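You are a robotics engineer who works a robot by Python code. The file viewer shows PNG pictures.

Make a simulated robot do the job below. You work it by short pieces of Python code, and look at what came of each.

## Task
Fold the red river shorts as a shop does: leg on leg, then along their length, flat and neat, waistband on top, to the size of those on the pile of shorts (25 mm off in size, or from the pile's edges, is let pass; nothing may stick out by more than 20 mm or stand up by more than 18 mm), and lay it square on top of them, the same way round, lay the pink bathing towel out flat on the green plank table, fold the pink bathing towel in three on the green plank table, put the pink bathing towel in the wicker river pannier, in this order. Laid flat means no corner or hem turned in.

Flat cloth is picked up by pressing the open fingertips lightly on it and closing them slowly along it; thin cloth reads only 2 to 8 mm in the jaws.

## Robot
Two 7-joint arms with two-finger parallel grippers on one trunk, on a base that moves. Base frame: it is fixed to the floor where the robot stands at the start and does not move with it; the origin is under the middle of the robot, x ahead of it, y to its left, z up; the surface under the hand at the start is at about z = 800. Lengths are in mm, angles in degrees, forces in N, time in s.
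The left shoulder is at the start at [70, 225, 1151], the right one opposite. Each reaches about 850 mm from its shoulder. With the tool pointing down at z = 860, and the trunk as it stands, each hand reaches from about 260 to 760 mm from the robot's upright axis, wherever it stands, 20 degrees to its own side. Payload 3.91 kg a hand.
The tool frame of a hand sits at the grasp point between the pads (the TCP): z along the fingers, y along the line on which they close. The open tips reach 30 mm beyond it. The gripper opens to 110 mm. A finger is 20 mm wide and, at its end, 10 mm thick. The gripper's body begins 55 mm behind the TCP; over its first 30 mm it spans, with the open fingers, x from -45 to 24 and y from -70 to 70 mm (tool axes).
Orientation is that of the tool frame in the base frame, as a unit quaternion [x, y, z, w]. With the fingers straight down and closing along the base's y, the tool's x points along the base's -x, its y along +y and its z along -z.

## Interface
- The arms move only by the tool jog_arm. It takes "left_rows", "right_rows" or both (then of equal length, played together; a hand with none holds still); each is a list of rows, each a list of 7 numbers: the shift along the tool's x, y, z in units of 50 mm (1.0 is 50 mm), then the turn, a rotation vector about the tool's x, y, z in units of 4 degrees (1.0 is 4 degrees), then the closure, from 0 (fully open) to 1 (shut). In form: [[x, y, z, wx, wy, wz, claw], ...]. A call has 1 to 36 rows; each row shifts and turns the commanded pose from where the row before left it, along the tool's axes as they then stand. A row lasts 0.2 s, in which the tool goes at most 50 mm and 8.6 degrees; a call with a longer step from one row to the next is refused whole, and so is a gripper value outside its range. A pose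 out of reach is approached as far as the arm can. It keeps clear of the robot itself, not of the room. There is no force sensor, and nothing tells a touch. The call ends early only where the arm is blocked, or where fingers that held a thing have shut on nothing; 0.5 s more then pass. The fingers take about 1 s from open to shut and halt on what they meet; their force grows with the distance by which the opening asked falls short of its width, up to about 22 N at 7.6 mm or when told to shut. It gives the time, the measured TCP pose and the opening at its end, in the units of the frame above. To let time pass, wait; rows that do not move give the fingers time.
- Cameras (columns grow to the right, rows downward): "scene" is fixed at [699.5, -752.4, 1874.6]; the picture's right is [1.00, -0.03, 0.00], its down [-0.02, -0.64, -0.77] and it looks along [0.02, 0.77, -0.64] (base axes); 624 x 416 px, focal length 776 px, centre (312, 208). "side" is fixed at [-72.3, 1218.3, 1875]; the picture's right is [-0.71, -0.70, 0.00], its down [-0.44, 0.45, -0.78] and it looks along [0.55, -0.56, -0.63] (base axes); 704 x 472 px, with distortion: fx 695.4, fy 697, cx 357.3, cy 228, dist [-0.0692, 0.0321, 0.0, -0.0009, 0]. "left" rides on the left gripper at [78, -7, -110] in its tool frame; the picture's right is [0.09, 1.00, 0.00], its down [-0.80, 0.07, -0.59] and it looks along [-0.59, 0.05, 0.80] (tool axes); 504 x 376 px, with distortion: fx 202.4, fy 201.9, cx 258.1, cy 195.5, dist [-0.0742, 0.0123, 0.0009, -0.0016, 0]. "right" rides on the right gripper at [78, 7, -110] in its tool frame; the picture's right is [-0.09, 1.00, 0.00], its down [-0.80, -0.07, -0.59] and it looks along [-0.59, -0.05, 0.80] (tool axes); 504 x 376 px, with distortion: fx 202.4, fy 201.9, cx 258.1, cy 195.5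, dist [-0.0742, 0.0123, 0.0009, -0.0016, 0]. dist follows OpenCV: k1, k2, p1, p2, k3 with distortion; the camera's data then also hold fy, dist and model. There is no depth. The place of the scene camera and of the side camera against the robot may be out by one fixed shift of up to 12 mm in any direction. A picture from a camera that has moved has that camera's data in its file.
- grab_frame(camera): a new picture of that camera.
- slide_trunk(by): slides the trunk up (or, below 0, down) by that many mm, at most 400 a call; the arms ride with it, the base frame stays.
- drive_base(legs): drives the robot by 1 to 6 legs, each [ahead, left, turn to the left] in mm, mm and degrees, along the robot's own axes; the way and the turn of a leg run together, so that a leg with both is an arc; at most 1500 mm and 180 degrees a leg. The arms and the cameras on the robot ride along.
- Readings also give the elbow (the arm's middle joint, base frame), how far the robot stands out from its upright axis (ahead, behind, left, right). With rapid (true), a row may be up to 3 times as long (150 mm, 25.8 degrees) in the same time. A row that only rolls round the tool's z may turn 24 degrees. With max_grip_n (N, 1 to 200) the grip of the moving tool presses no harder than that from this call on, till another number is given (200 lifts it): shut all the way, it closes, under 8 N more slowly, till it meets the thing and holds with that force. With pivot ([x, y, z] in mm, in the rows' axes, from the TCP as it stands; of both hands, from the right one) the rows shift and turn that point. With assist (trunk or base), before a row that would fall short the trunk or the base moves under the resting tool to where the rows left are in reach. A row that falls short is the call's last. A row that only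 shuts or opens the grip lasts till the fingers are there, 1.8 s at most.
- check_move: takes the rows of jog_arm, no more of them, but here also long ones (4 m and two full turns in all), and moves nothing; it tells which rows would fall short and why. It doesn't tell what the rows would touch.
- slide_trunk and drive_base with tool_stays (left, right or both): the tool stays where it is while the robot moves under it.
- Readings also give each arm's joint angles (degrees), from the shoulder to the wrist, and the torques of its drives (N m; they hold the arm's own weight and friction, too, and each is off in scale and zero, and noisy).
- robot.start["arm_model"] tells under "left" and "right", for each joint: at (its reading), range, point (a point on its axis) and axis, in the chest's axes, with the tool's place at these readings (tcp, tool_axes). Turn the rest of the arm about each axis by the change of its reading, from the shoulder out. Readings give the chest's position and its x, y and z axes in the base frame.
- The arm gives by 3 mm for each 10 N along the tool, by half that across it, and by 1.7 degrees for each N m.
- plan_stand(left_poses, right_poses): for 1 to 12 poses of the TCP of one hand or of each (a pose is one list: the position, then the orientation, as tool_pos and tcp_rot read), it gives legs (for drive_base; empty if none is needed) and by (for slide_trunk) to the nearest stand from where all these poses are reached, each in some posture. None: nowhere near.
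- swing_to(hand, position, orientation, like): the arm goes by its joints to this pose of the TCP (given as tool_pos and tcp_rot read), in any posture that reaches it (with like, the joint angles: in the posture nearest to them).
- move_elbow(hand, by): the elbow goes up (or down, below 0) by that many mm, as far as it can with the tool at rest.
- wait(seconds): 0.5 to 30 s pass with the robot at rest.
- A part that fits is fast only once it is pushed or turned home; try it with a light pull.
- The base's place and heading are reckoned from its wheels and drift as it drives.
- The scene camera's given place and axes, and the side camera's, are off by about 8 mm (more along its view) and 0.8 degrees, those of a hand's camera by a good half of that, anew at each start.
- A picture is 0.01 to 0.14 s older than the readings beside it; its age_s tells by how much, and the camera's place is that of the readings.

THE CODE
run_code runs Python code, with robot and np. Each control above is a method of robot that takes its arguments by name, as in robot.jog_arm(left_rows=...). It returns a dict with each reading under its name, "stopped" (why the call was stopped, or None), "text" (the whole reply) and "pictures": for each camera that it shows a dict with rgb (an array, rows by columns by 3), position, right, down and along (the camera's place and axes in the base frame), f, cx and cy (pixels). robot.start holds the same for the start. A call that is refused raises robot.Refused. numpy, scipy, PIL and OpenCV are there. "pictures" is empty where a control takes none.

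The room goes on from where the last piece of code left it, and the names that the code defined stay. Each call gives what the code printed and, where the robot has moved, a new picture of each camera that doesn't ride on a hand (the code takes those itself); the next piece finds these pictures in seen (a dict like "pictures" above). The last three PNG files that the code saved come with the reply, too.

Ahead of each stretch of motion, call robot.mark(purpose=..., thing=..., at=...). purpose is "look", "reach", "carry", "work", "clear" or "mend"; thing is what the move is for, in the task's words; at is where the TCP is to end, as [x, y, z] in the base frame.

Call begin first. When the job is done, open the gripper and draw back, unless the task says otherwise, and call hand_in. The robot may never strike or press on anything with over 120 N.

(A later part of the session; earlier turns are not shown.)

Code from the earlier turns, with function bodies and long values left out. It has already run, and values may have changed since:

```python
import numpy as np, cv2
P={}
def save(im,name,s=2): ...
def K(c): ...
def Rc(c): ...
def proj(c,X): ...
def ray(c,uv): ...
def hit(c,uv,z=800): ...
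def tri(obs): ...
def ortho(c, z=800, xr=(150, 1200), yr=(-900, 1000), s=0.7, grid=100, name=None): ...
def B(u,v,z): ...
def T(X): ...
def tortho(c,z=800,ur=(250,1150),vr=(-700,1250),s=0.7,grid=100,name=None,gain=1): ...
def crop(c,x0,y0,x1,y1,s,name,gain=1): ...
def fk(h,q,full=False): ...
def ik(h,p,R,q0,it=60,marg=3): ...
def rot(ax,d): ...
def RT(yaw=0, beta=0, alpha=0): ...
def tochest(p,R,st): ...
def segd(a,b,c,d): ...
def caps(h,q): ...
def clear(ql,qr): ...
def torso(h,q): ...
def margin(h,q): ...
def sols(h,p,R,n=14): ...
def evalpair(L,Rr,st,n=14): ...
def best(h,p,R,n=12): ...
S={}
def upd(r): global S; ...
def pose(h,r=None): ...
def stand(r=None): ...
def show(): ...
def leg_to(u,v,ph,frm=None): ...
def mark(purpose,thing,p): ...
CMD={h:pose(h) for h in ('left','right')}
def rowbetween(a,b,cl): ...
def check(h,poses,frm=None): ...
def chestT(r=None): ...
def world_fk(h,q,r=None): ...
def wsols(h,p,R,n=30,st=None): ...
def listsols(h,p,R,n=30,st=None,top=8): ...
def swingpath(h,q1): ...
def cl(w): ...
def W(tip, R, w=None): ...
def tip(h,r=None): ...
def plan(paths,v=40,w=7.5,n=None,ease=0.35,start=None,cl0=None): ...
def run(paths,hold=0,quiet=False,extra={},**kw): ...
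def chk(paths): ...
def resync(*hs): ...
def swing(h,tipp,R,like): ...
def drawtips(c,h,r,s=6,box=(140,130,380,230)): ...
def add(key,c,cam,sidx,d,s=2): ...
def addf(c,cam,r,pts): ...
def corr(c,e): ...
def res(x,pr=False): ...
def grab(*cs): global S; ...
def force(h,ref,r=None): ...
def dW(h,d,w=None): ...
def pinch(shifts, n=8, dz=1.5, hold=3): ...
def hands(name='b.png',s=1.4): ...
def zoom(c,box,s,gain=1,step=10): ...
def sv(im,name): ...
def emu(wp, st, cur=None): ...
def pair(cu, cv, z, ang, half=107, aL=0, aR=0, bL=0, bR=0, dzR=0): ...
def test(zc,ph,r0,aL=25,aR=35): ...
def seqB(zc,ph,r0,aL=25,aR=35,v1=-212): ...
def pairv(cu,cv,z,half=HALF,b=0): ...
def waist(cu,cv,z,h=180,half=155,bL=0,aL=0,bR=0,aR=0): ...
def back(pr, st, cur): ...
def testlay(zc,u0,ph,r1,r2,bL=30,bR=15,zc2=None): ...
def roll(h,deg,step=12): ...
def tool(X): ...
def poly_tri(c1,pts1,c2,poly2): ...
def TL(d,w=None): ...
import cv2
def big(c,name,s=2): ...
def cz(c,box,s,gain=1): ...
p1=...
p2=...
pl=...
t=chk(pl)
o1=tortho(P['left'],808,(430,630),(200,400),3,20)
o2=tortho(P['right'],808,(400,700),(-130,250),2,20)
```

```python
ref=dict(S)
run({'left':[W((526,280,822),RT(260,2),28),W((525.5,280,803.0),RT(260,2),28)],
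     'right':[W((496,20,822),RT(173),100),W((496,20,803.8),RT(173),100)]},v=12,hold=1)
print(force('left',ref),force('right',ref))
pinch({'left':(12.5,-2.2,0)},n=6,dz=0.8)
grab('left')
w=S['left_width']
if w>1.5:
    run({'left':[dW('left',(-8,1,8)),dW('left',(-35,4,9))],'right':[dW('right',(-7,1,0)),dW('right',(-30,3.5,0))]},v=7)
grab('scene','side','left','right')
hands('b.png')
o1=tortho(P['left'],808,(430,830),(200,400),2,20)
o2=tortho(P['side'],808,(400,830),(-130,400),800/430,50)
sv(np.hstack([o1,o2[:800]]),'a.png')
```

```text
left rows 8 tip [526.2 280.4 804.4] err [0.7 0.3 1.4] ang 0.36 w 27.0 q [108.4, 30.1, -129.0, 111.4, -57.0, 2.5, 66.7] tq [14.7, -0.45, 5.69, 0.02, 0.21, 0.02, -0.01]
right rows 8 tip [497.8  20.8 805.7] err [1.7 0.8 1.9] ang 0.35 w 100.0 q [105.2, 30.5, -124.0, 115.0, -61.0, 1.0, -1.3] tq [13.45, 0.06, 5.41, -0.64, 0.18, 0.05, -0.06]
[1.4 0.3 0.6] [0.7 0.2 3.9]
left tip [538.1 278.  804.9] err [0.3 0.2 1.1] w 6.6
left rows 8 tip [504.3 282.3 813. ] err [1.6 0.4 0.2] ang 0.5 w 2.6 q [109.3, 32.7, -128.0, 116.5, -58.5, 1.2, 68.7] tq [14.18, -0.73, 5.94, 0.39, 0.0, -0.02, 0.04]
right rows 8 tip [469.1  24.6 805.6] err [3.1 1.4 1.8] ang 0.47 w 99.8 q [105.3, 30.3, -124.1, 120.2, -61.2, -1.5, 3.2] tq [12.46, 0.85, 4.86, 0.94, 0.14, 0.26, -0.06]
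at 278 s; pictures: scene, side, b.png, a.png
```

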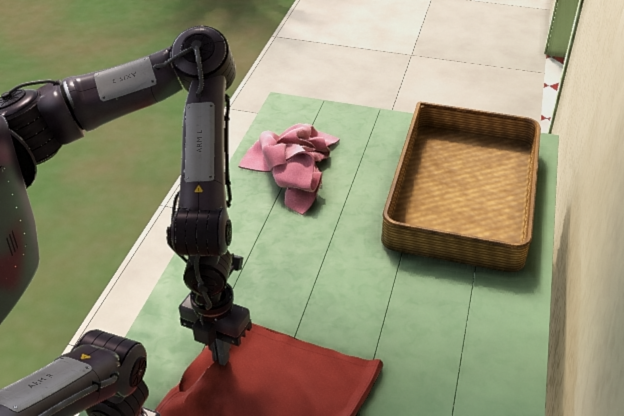

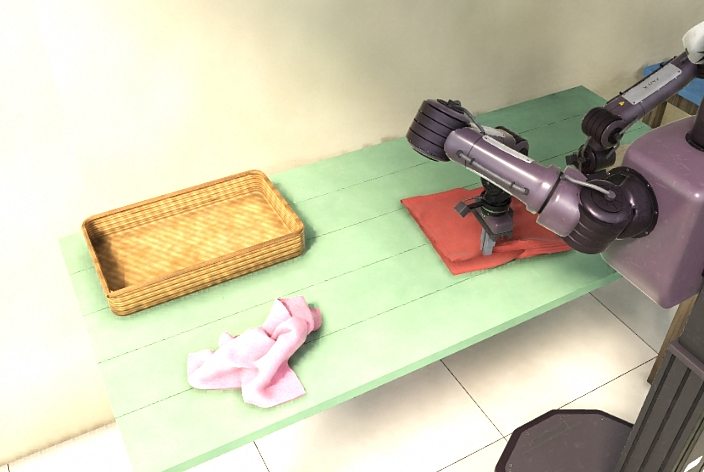

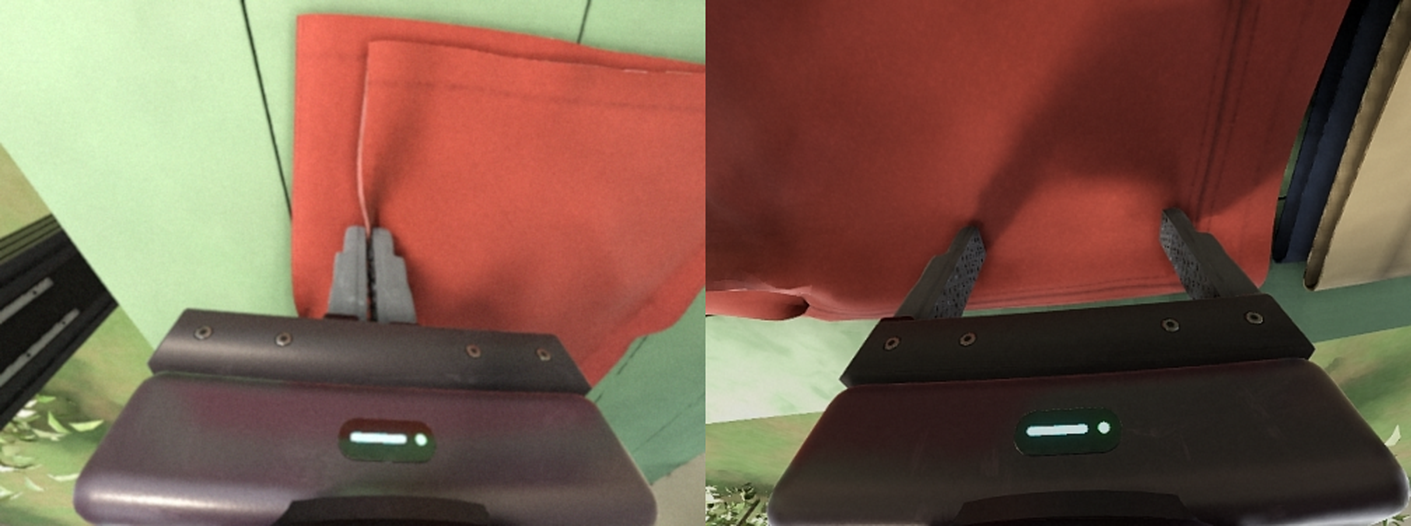

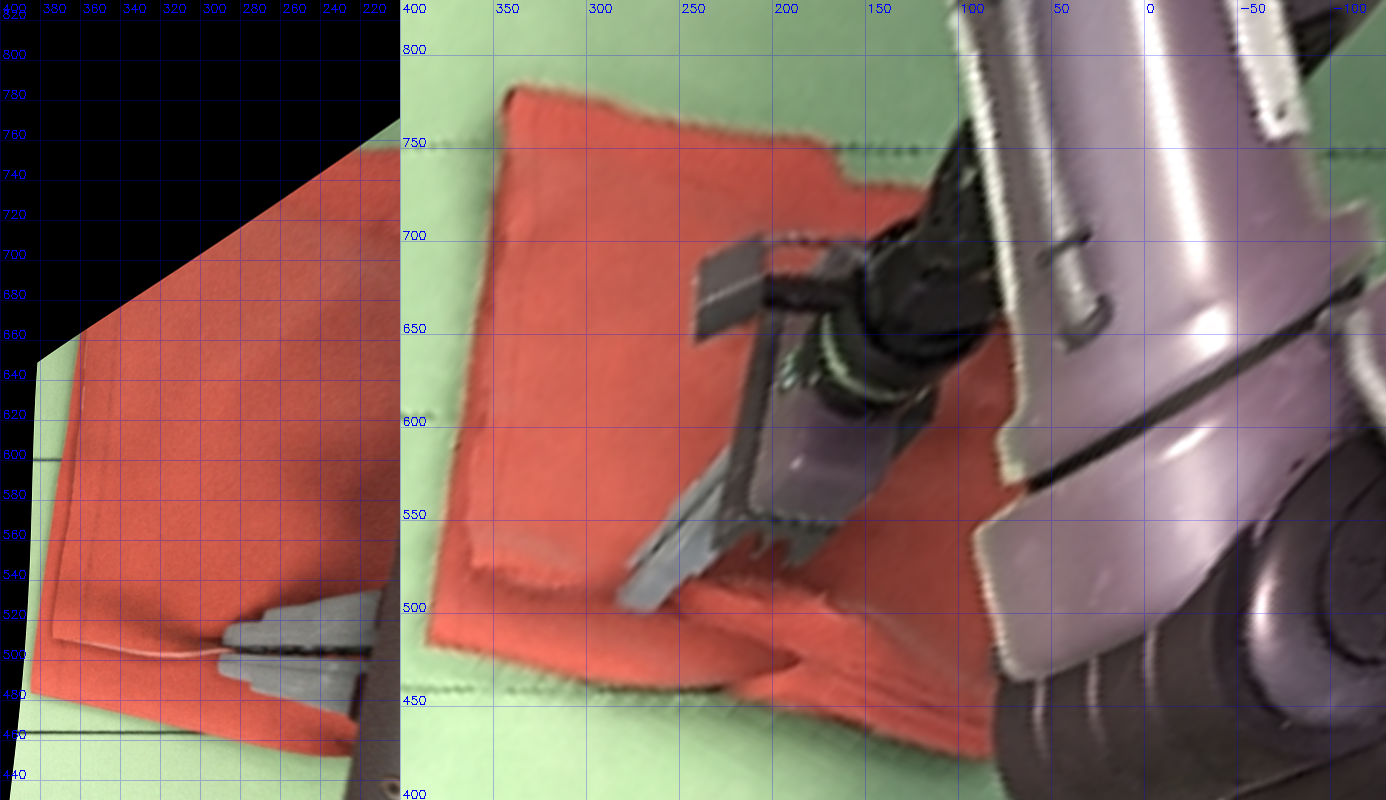

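```python
run({'right':[dW('right',(10,0,70))]},v=25,quiet=True)
grab('right'); o0=tortho(P['right'],808,(380,680),(-130,330),1.5,20)
run({'left':[dW('left',(-6,1,14)),dW('left',(-24,4,16))]},v=7)
grab('scene','side','left','right')
hands('b.png')
o1=tortho(P['left'],805,(430,830),(200,400),2,20)
o2=tortho(P['side'],805,(400,830),(-130,400),800/430,50)
sv(np.hstack([o1,o2[:800]]),'a.png')
sv(np.hstack([o0,tortho(P['right'],808,(380,680),(-130,330),1.5,20)]),'c.png')
```

```text
left rows 7 tip [480.  286.2 829.3] err [1.2 0.4 0.5] ang 0.4 w 2.4 q [112.5, 35.2, -128.0, 122.8, -59.7, 0.9, 71.7] tq [14.27, -0.41, 5.49, 0.38, -0.14, 0.06, 0.04]
at 281 s; pictures: scene, side, b.png, a.png, c.png
```

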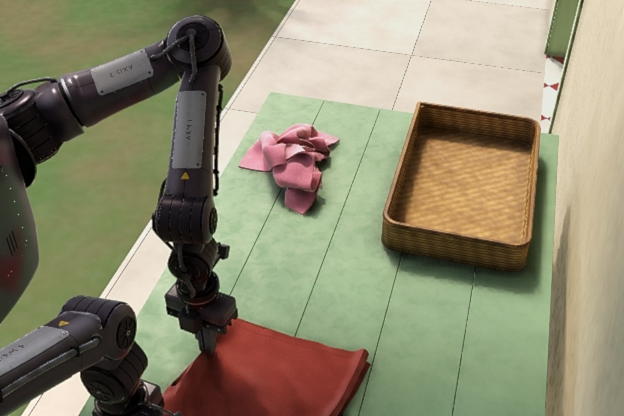

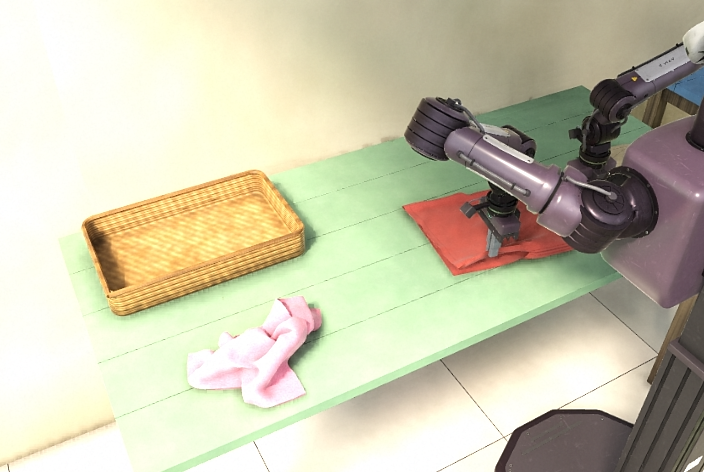

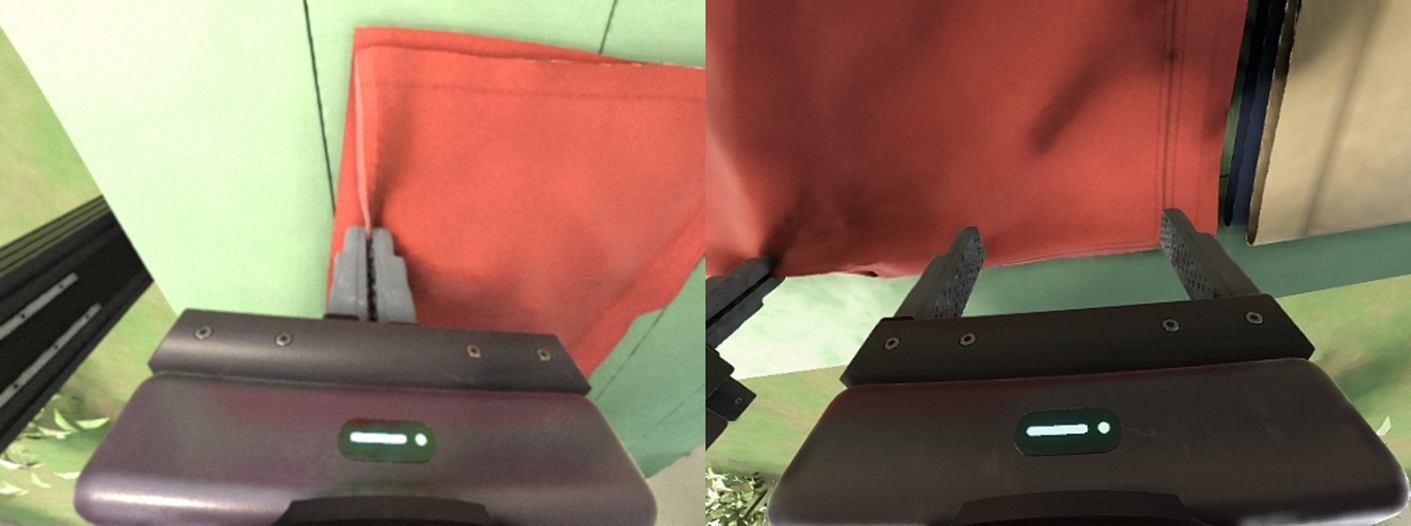

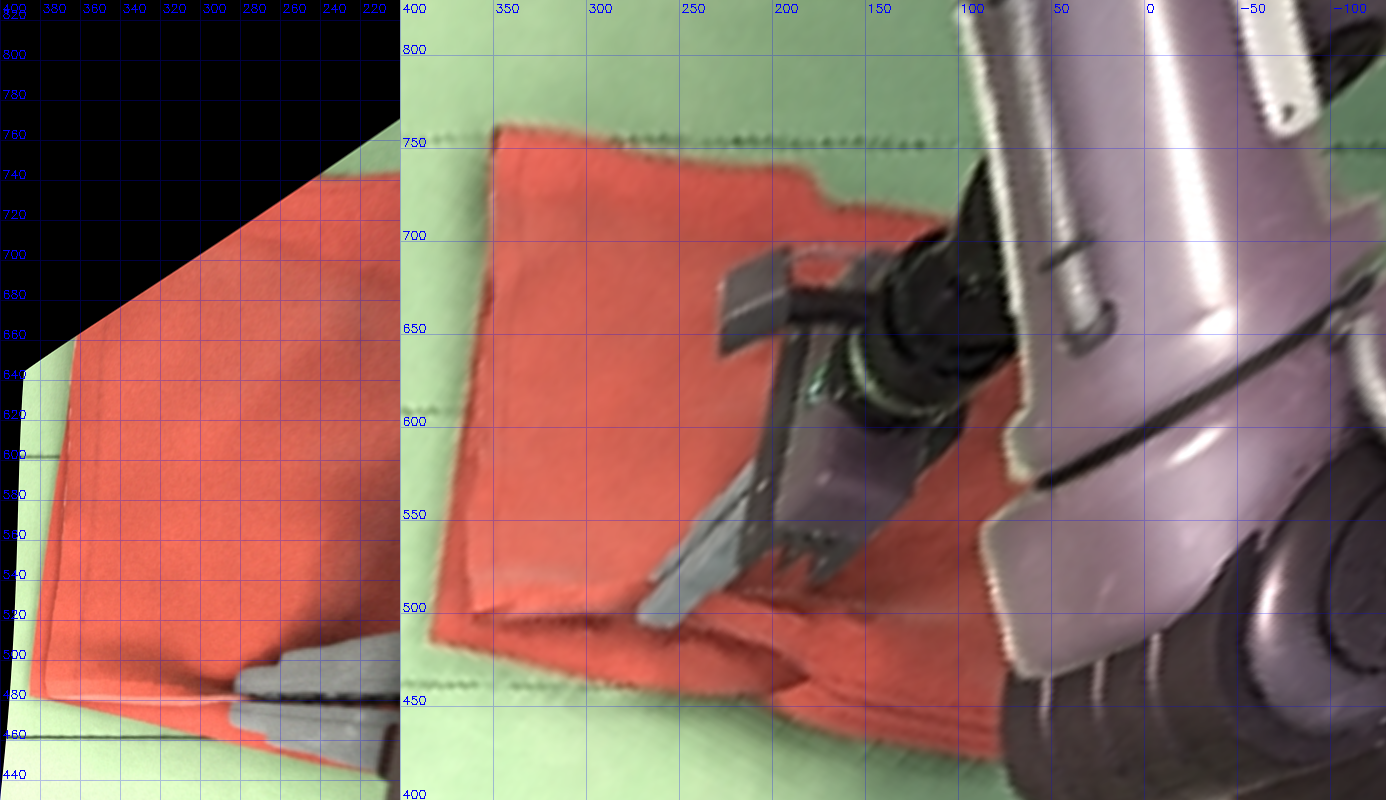

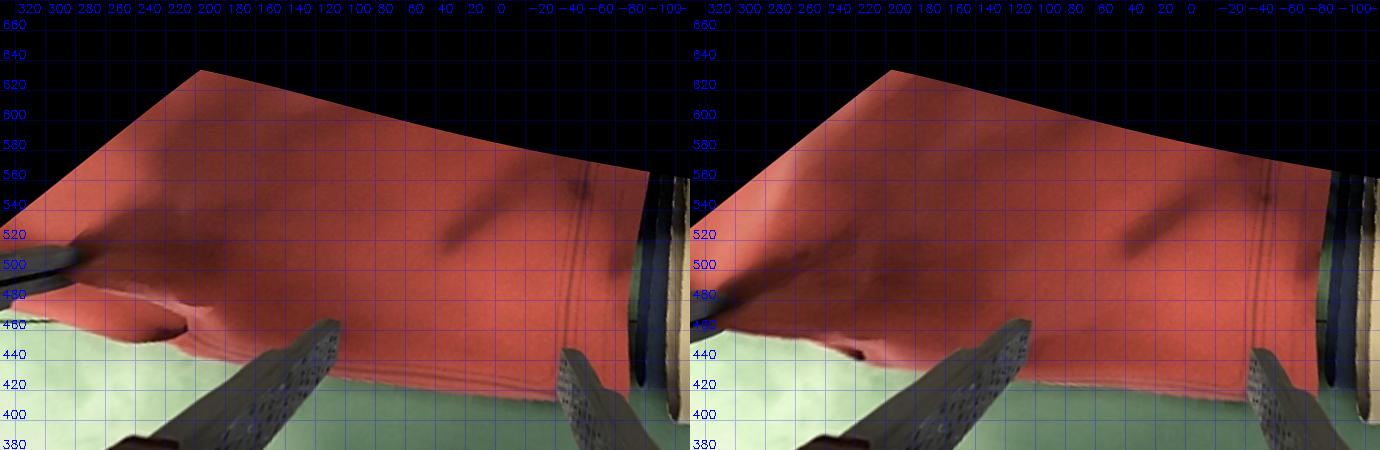

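```python
import time,itertools
def duo(near,pn,pf,ang=0,bn=0,bf=0,an=0,af=0,w=None):
    # near hand has its camera toward the robot, far hand away; both close along v (turned by ang)
    Rz=rot('z',ang)
    Wn=W(pn,Rz@RT(0,bn,an),w);Wf=W(pf,Rz@RT(180,bf,af),w)
    return {near:Wn,('right' if near=='left' else 'left'):Wf}
SEED={'left':[115,40,-123,110,-62,8,60],'right':[110,32,-121,110,-64,6,30]}
def ik2(h,p,R,q0=None):
    if q0 is not None:
        q,e=ik(h,p,R,q0,25,4)
        return q,e
    b=None
    for q7 in (0,120,-120):
        s=list(SEED[h]);s[6]=q7
        q,e=ik(h,p,R,s,30,4)
        if b is None or e<b[1]: b=(q,e)
        if e<0.5:break
    return b
def feas(seq,st,verbose=False):
    q={'left':None,'right':None};cmin=1e9;emax=0;mm=1e9
    for d in seq:
        s=st
        if isinstance(d,tuple): s,d=d
        for h in q:
            q[h],e=ik2(h,*tochest(d[h][0],d[h][1],s),q[h]);emax=max(emax,e)
            if e>1 and not verbose: return e,-99,None
        c=min(clear(q['left'],q['right']),torso('left',q['left']),torso('right',q['right']))
        cmin=min(cmin,c)
        if verbose: print(np.round(q['left']),np.round(q['right']),round(e,1),round(clear(q['left'],q['right'])),round(torso('left',q['left'])),round(torso('right',q['right'])))
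    return emax,cmin,q
def foldseq(near,bn,bf,a1):
    out=[]
    for f,z,a in [(0,803,0),(0.25,900,a1*.3),(0.5,920,a1*.5),(0.75,890,a1*.8),(1,820,a1)]:
        pn=np.array([440+50*f,-55+505*f,z]);pf=np.array([580+55*f,-62+500*f,z])
        out.append(duo(near,pn,pf,-4,bn,bf,a,a))
    return out
t0=time.time();res_=[]
for near,ph in [('left',20),('left',35),('left',50),('right',-20),('right',-35),('right',-50)]:
  for u in (110,180):
    for v in ((-250,-150,-50,50) if near=='left' else (350,450,550,650)):
      for zc in (1181,):
        for bn,bf,a1 in [(8,-4,0),(8,-4,25),(8,-4,-25)]:
            e,c,q=feas(foldseq(near,bn,bf,a1),(u,v,ph,zc))
            if e<1: res_.append((round(c),near,ph,u,v,zc,bn,bf,a1))
print(time.time()-t0)
for r_ in sorted(res_,reverse=True)[:25]: print(r_)
```

```text
3.309262275695801
at 281 s; pictures: none, as the robot has not moved
```

```python
t0=time.time()
offs=list(range(-560,561,70))
print(offs)
for near in ('left','right'):
  for ph in ((0,20,40,60) if near=='left' else (0,-20,-40,-60)):
    for u in (60,130,200):
      for zc in (1140,1220):
        row=''
        for dv in offs:
            e,c,q=feas([duo(near,(445,0,803),(590,-8,803),-4,8,-2)],(u,-dv,ph,zc))
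            row+=('%4d'%c if e<1 else '   .')
        print(near,'%4d'%ph,'%4d'%u,zc,row)
print(time.time()-t0)
```

```text
[-560, -490, -420, -350, -280, -210, -140, -70, 0, 70, 140, 210, 280, 350, 420, 490, 560]
left    0   60 1140    .   .   .   .   .   .  56  55  53  47   .   .   .   .   .   .   .
left    0   60 1220    .   .   .   .   .   .   .  55  50  20   .   .   .   .   .   .   .
left    0  130 1140    .   .   .   .   .   .  75  75  70  61   .   .   .   .   .   .   .
left    0  130 1220    .   .   .   .   .   .  68  72  62  54  43   .   .   .   .   .   .
left    0  200 1140    .   .   .   .   .   .   .  24  11   .   .   .   .   .   .   .   .
left    0  200 1220    .   .   .   .   .   .  60  22  10  28   .   .   .   .   .   .   .
left   20   60 1140    .   .   .   .   .   .   .   .  66  64  59  50   .   .   .   .   .
left   20   60 1220    .   .   .   .   .   .   .   .  63  60  56  46   .   .   .   .   .
left   20  130 1140    .   .   .   .   .   .   .   .  75  75  67  63  55   .   .   .   .
left   20  130 1220    .   .   .   .   .   .   .   .   .  65  61  58   .   .   .   .   .
left   20  200 1140    .   .   .   .   .   .   .   .  11  30  71  64  61   .   .   .   .
left   20  200 1220    .   .   .   .   .   .   .   .  10  28  59  58  58   .   .   .   .
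left   40   60 1140    .   .   .   .   .   .   .   .   .  75  75  74  69  51   .   .   .
left   40   60 1220    .   .   .   .   .   .   .   .   .  75  75  75  69  46   .   .   .
left   40  130 1140    .   .   .   .   .   .   .   .   .  75  75  75  75  67   .   .   .
left   40  130 1220    .   .   .   .   .   .   .   .   .  75  75  75  75  69   .   .   .
left   40  200 1140    .   .   .   .   .   .   .   .   .   .  71  75  75  74  61   .   .
left   40  200 1220    .   .   .   .   .   . -69   .   .  28  69  75  75  75   .   .   .
left   60   60 1140    .   .   .   .   .   .   .   .   .   .   .   .  75  75  61   .   .
left   60   60 1220    .   .   .   .   .   .   .   .   .   .   .   .  75  75  60   .   .
left   60  130 1140    .   .   .   .   .   .   .   .   .   .  75  75  75  75  73  53   .
left   60  130 1220    .   .   .   .   .   .   .   .   .   .  75  75  75  75  75  47   .
left   60  200 1140    .   .   .   .   .   .   .   .   .   .  71  75  75  75  75  67   .
left   60  200 1220    .   .   .   .   .   .   . -91   .   .  69  75  75  75  75  69   .
right    0   60 1140    .   .   .   .   .   .   .  23  36  42  45   .   .   .   .   .   .
right    0   60 1220    .   .   .   .   .   .   .  17  32  42  40   .   .   .   .   .   .
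right    0  130 1140    .   .   .   .   .   .   .  51  60  66  66   .   .   .   .   .   .
right    0  130 1220    .   .   .   .   .   .   .  41  52  62  59   .   .   .   .   .   .
right    0  200 1140    .   .   .   .   .   .   .   .  11  30   .   .   .   .   .   .   .
right    0  200 1220    .   .   .   .   .   .  29  22   9  28   .   .   .   .   .   .   .
right  -20   60 1140    .   .   .   .   .  33  47  75   .   .   .   .   .   .   .   .   .
right  -20   60 1220    .   .   .   .   .  27  43  49  53   .   .   .   .   .   .   .   .
right  -20  130 1140    .   .   .   .   .  54  75  75  75   .   .   .   .   .   .   .   .
right  -20  130 1220    .   .   .   .   .  48  54  75  75   .   .   .   .   .   .   .   .
right  -20  200 1140    .   .   .   .  52   .  61  24  11   .   .   .   .   .   .   .   .
right  -20  200 1220    .   .   .   .  68  49  60  22  10   .   .   .   .   .   .   .   .
right  -40   60 1140    .   .   .  30  57  67  71  74   .   .   .   .   .   .   .   .   .
right  -40   60 1220    .   .   .   .  57  66  71  73   .   .   .   .   .   .   .   .   .
right  -40  130 1140    .   .   .  59  68  72  75  75   .   .   .   .   .   .   .   .   .
right  -40  130 1220    .   .   .  59  67  70  73  75   .   .   .   .   .   .   .   .   .
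right  -40  200 1140    .   .   .  66  71  74   .   .   .   .   .   .   .   .   .   .   .
right  -40  200 1220    .   .   .  66  69  70  60   .   .   .   .   .   .   .   .   .   .
right  -60   60 1140    .   .  49  69  75   .   .   .   .   .   .   .   .   .   .   .   .
right  -60   60 1220    .   .  48  71  75   .   .   .   .   .   .   .   .   .   .   .   .
right  -60  130 1140    .  33  67  75  75  75   .   .   .   .   .   .   .   .   .   .   .
right  -60  130 1220    .   .  69  75  75  75  75   .   .   .   .   .   .   .   .   .   .
right  -60  200 1140    .  58  74  75  75  75  61   .   .   .   .   .   .   .   .   .   .
right  -60  200 1220    .  57  75  75  75  75  60   .   . -89   .   .   .   .   .   .   .
16.679011821746826
at 281 s; pictures: none, as the robot has not moved
```

```python
ZC=stand()[3]
def trial(ph,ub,d1,d2,d3,zc=ZC,usechk=False):
    F1=(ub,-58-d1,ph,zc);F2=(ub,445-d2,ph,zc);F3=(ub,-385-d3,ph,zc)
    seq=[(F1,duo('right',(440,-55,900),(582,-62,900),-4,8,-2)),
         (F1,duo('right',(440,-55,803),(582,-62,803),-4,8,-2)),
         (F1,duo('right',(452,80,905),(594,73,905),-4,8,-2)),
         (F2,duo('right',(475,330,900),(617,318,900),-6,8,-2)),
         (F2,duo('right',(490,450,822),(632,436,822),-7,8,-2)),
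         (F2,duo('right',(490,490,822),(632,476,822),-7,8,-2)),
         (F2,duo('right',(475,215,900),(685,190,900),-6,4,6)),
         (F2,duo('right',(475,215,803),(685,190,803),-6,4,6)),
         (F3,duo('right',(440,-380,860),(650,-388,860),-2,4,6)),
         (F3,duo('right',(440,-380,830),(650,-388,830),-2,4,6))]
    return seq
for ph in (-35,-45,-55):
  for ub in (120,160,200):
    for d1,d2,d3 in [(-330,-130,-300),(-300,-150,-300),(-380,-180,-330)]:
        e,c,q=feas(trial(ph,ub,d1,d2,d3),None)
        print(ph,ub,d1,d2,d3,round(e,1),round(c))
```

```text
-35 120 -330 -130 -300 17.0 -99
-35 120 -300 -150 -300 27.2 -99
-35 120 -380 -180 -330 1.4 -99
-35 160 -330 -130 -300 6.5 -99
-35 160 -300 -150 -300 17.6 -99
-35 160 -380 -180 -330 2.7 -99
-35 200 -330 -130 -300 4.1 -99
-35 200 -300 -150 -300 11.5 -99
-35 200 -380 -180 -330 1.4 -99
-45 120 -330 -130 -300 4.1 -99
-45 120 -300 -150 -300 3.4 -99
-45 120 -380 -180 -330 26.0 -99
-45 160 -330 -130 -300 0.3 63
-45 160 -300 -150 -300 0.3 49
-45 160 -380 -180 -330 10.0 -99
-45 200 -330 -130 -300 0.3 66
-45 200 -300 -150 -300 0.3 67
-45 200 -380 -180 -330 0.8 45
-55 120 -330 -130 -300 17.4 -99
-55 120 -300 -150 -300 9.7 -99
-55 120 -380 -180 -330 13.5 -99
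-55 160 -330 -130 -300 2.6 -99
-55 160 -300 -150 -300 11.2 -99
-55 160 -380 -180 -330 0.2 62
-55 200 -330 -130 -300 8.9 -99
-55 200 -300 -150 -300 0.3 72
-55 200 -380 -180 -330 0.3 71
at 281 s; pictures: none, as the robot has not moved
```

```python
seq=trial(-47,190,-325,-145,-300)
print(feas(seq,None,True)[:2])
def emuseq(seq):
    return {h:[emu(d[h],s) for s,d in seq] for h in ('left','right')}
es=emuseq(seq)
pre={'left':[dW('left',(0,0,100))],'right':[W((490,40,920),RT(105))]}
for h in es: print(h,[np.round(x[0]) for x in es[h]])
chk({h:pre[h]+es[h] for h in es})
```

```text
[ 109.   17. -116.   87.  -70.   22.   22.] [ 101.   27. -100.  115.  -76.    1.  135.] 0.0 71 230 196
[  99.   14. -121.   82.  -62.   15.   22.] [  91.   25. -109.  110.  -66.  -10.  130.] 0.2 72 227 209
[ 116.   41. -118.  116.  -71.   15.   25.] [ 99.   6. -94. 116. -80.  -0. 158.] 0.2 72 219 103
[ 112.   28. -119.   96.  -70.   19.   17.] [ 99.  14. -97. 110. -78.   0. 145.] 0.2 73 239 172
[ 109.   48. -127.  113.  -64.    5.   12.] [  90.   -8. -103.  102.  -74.  -10.  159.] 0.0 73 235 100
[ 111.   56. -130.  119.  -65.    2.    9.] [  90.  -14. -103.   99.  -75.  -10.  163.] 0.0 73 228 81
[ 105.    2. -126.   53.  -70.   28.    3.] [ 101.   23. -102.   98.  -78.    7.  125.] 0.0 70 210 229
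[  94.   -1. -129.   47.  -63.   23.    4.] [  92.   21. -108.   94.  -69.   -2.  122.] 0.2 71 207 233
[ 106.   22. -120.   87.  -69.   11.   19.] [  96.   20. -102.  111.  -76.   -1.  136.] 0.0 90 236 194
[ 103.   21. -121.   85.  -66.    9.   19.] [  93.   20. -105.  110.  -73.   -4.  134.] 0.0 90 235 195
(np.float64(0.24111667764236178), np.float64(69.71382870712733))
left [array([606., 206., 930.]), array([606., 206., 833.]), array([514., 306., 935.]), array([587., 271., 930.]), array([510., 361., 852.]), array([480., 388., 852.]), array([724., 232., 930.]), array([724., 232., 833.]), array([629., 271., 890.]), array([629., 271., 860.])]
right [array([501., 102., 930.]), array([501., 102., 833.]), array([409., 202., 935.]), array([479., 170., 930.]), array([400., 262., 852.]), array([370., 289., 852.]), array([565.,  94., 930.]), array([565.,  94., 833.]), array([483., 122., 890.]), array([483., 122., 860.])]
every row is in reach
at 281 s; pictures: scene, side
```

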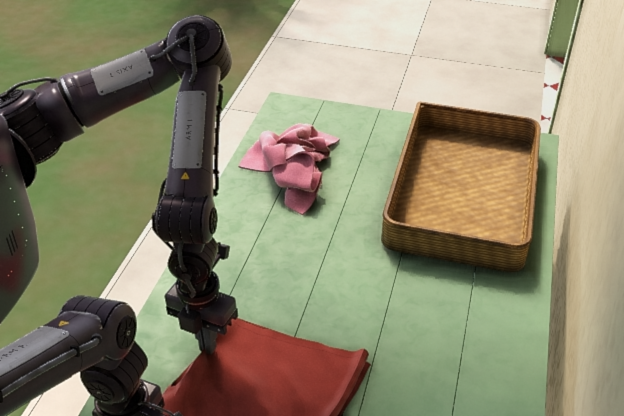

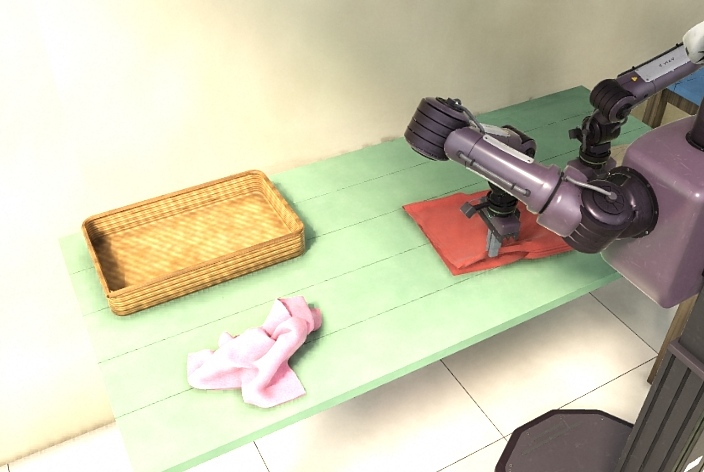

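```python
F1=(190,267,-47,ZC)
mark('clear','red river shorts',(606,206,950))
run({'left':[W((475,286,812),RT(260,2))]},v=10,quiet=True)
run({'left':[W((474,286,812),RT(260,2),40)]},n=3,hold=1,quiet=True)
hv=duo('right',(440,-45,920),(582,-52,920),-4,8,-2,w=56)
eL=emu(hv['left'],F1);eR=emu(hv['right'],F1)
pl={'left':[W((478,286,860),RT(258,2),48),W((550,262,920),RT(240,2),56),eL],
    'right':[W((482,28,895),RT(150),90),W((490,55,920),RT(95,2),70),eR]}
t=chk(pl)
if 'every row' in t: run(pl,v=30,w=8)
grab('scene','side','left','right')
hands('b.png')
o1=tortho(P['left'],807,(380,830),(-150,430),1.2,50)
o2=tortho(P['right'],807,(380,830),(-150,430),1.2,50)
sv(np.hstack([o1,o2]),'a.png')
```

```text
every row is in reach
left rows 19 tip [598.2 212.5 918. ] err [ 0.8  0.1 -0.9] ang 0.27 w 56.2 q [116.8, 17.5, -120.9, 92.7, -65.7, 26.1, 26.7] tq [17.8, 0.58, 6.73, -2.94, -0.03, 0.13, 0.0]
right rows 19 tip [499.1 113.  918.3] err [ 2.4  1.1 -0.6] ang 0.38 w 54.9 q [110.4, 25.0, -104.9, 118.4, -70.8, 7.2, 140.1] tq [14.13, 2.07, 7.19, -1.88, 0.13, -0.18, -0.05]
at 289 s; pictures: scene, side, b.png, a.png
```

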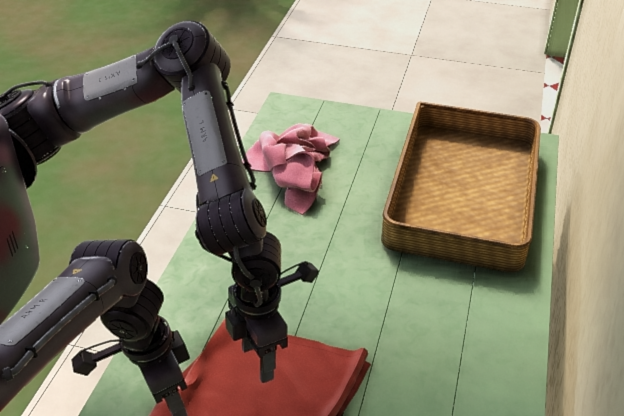

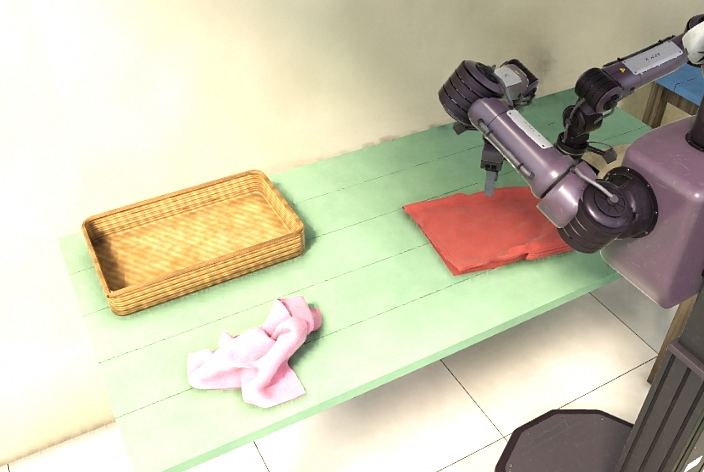

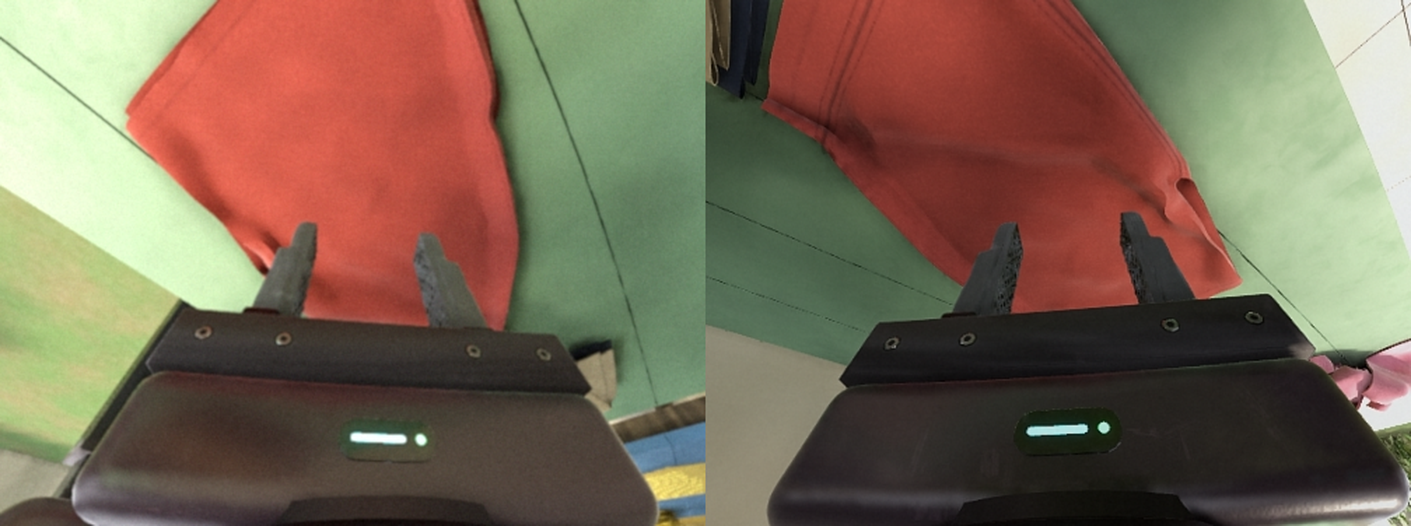

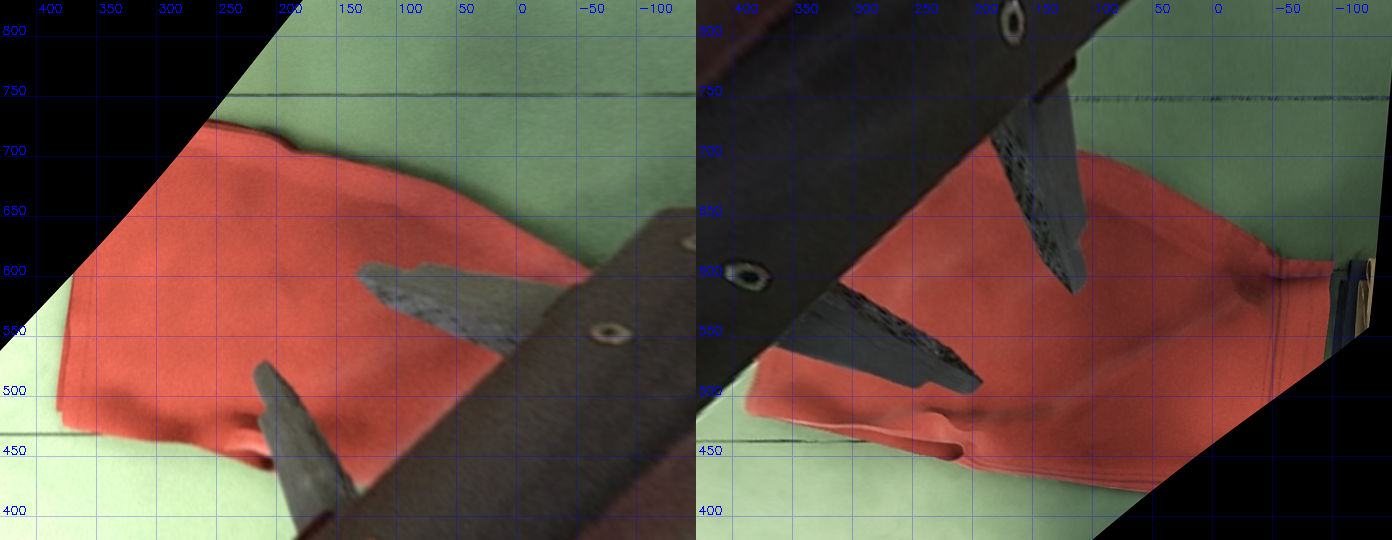

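```python
mark('reach','red river shorts',(582,-52,950))
r=upd(robot.drive_base(legs=[leg_to(*F1[:3])]));resync()
print(r.get('stopped'),stand(),tip('left'),tip('right'))
grab('scene','side','left','right')
hands('b.png')
o1=tortho(P['left'],807,(380,730),(-200,130),2,20)
o2=tortho(P['right'],807,(380,730),(-200,130),2,20)
sv(np.hstack([o1,o2]),'a.png')
```

```text
None [ 191.09447888  267.1727908   -47.2        1180.7       ] [579.74701645 -55.16272577 918.1195122 ] [439.40533541 -47.44336041 918.07642917]
at 291 s; pictures: scene, side, b.png, a.png
```

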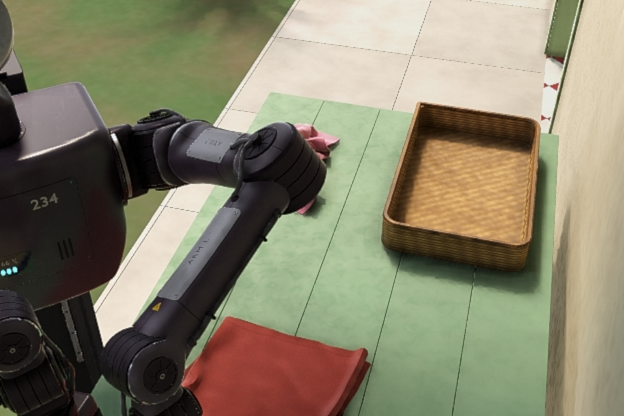

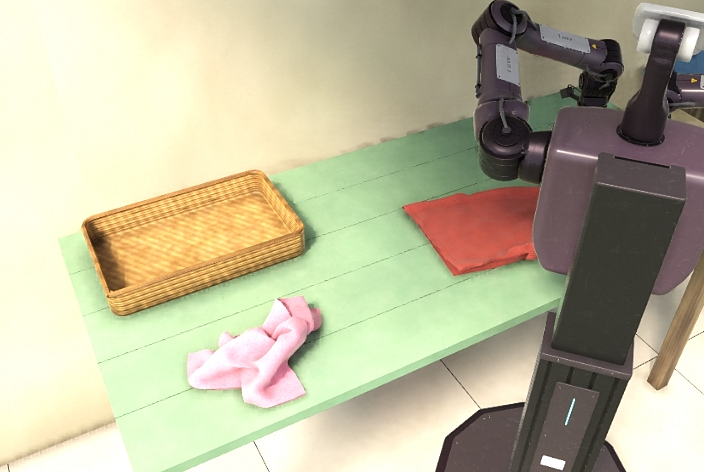

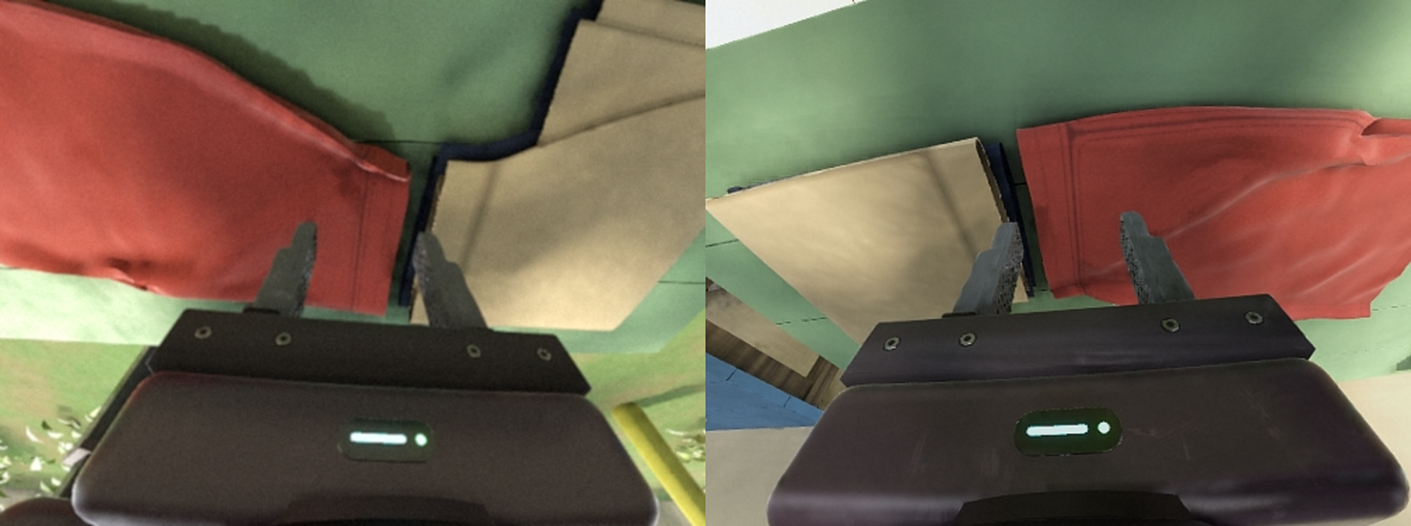

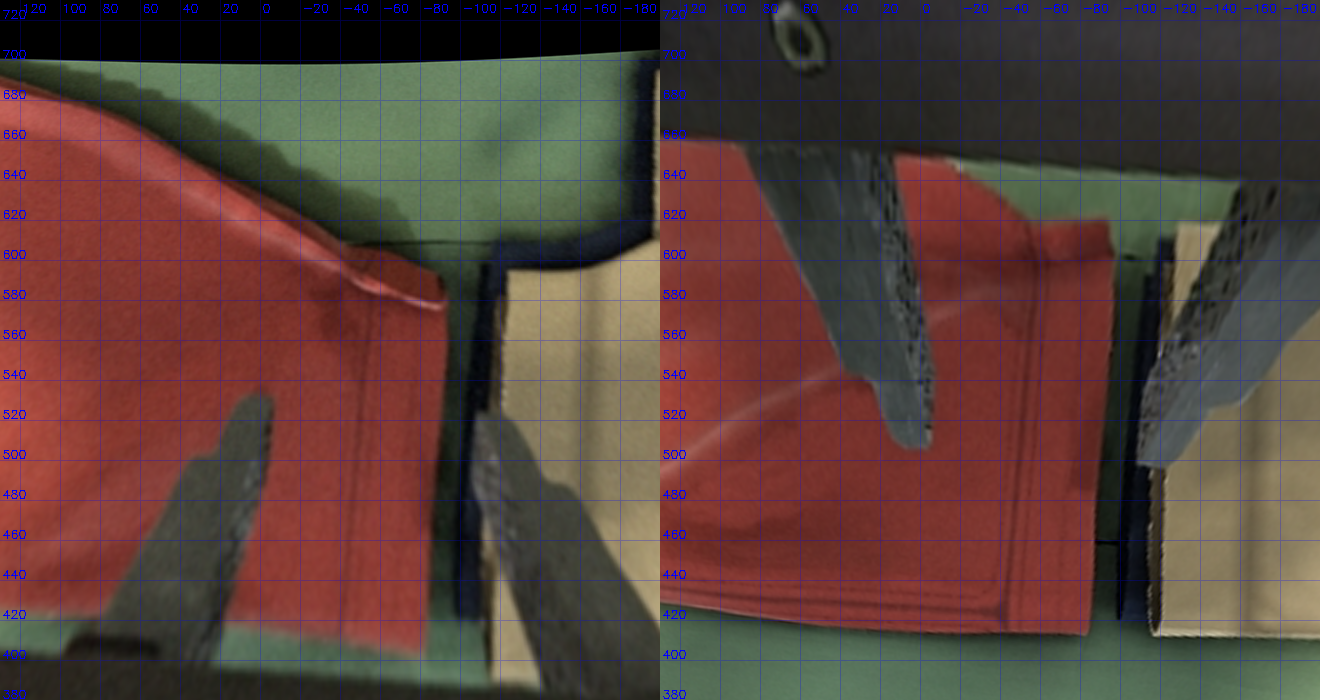

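```python
def epose(Pin,g,al,yaw,beta,ang):
    # Pin: inner corner of the inner (+v) fingertip; g: gap between the fingers
    Rz=rot('z',ang);R=Rz@RT(yaw,beta,al);y=Rz@rot('x',al)@np.array([0,1.,0])
    return W(np.array(Pin,float)-y*g/2,R,g)
def alof(g,dz=5.0,amax=12): return min(amax,np.degrees(np.arcsin(dz/(g+10))))
G={'right':dict(u=440,ve=-86.5,w=52,yaw=0,beta=4,ang=-3.5),'left':dict(u=562,ve=-93.5,w=58,yaw=180,beta=-2,ang=-3.5)}
def pin(g,z):
    return np.array([g['u'],g['ve'],z])+rot('z',g['ang'])@np.array([0,g['w'],0])
def ehover(G,z,dz=5.0): return {h:epose(pin(g,z),g['w'],alof(g['w'],dz),g['yaw'],g['beta'],g['ang']) for h,g in G.items()}
hv=ehover(G,840);dn=ehover(G,804)
print(feas([hv,dn],tuple(stand()),True)[:2])
t=chk({h:[hv[h],dn[h]] for h in hv})
if 'every row' in t: run({h:[hv[h]] for h in hv},v=25)
grab('left','right')
hands('b.png')
def marktips(c,im,h,z,ur,vr,s):
    p,R=pose(h);tp=p+30*R[:,2];w=S[h+'_width']
    for sg in (-1,1):
        pts=[tp+R[:,1]*sg*(w/2+a)+R[:,0]*b for a,b in ((0,-10),(0,10),(10,10),(10,-10))]
        q=np.array([[(vr[1]-x[1])*s,(ur[1]-x[0])*s] for x in pts]).round().astype(np.int32)
        cv2.polylines(im,[q],True,(255,255,0),1)
    return im
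ims=[]
for h,ur in (('left',(500,640)),('right',(380,520))):
    vr=(-140,0);im=tortho(P[h],804,ur,vr,5,20,None,1.5);ims.append(marktips(P[h],im,h,804,ur,vr,5))
sv(np.hstack(ims),'a.png')
```

```text
[ 102.   10. -119.   81.  -69.   20.   24.] [  93.   26. -103.  107.  -72.    1.  127.] 0.2 34 222 219
[  98.    9. -121.   78.  -66.   18.   23.] [  89.   25. -106.  104.  -68.   -3.  124.] 0.0 35 220 223
(np.float64(0.17185961609639333), np.float64(34.38155241945799))
every row is in reach
right rows 6 tip [441.3 -59.7 838. ] err [-0.2  0.9  0.1] ang 0.23 w 51.8 q [101.3, 24.0, -112.1, 109.5, -64.2, 4.5, 130.9] tq [15.73, 1.58, 7.89, -1.03, 0.12, -0.01, -0.05]
left rows 6 tip [563.6 -64.2 838.4] err [-0.2  0.3  0.5] ang 0.13 w 59.0 q [106.7, 9.6, -123.6, 84.4, -63.7, 22.9, 28.0] tq [17.99, 1.26, 6.27, -2.13, 0.0, 0.07, -0.05]
at 293 s; pictures: scene, side, b.png, a.png
```

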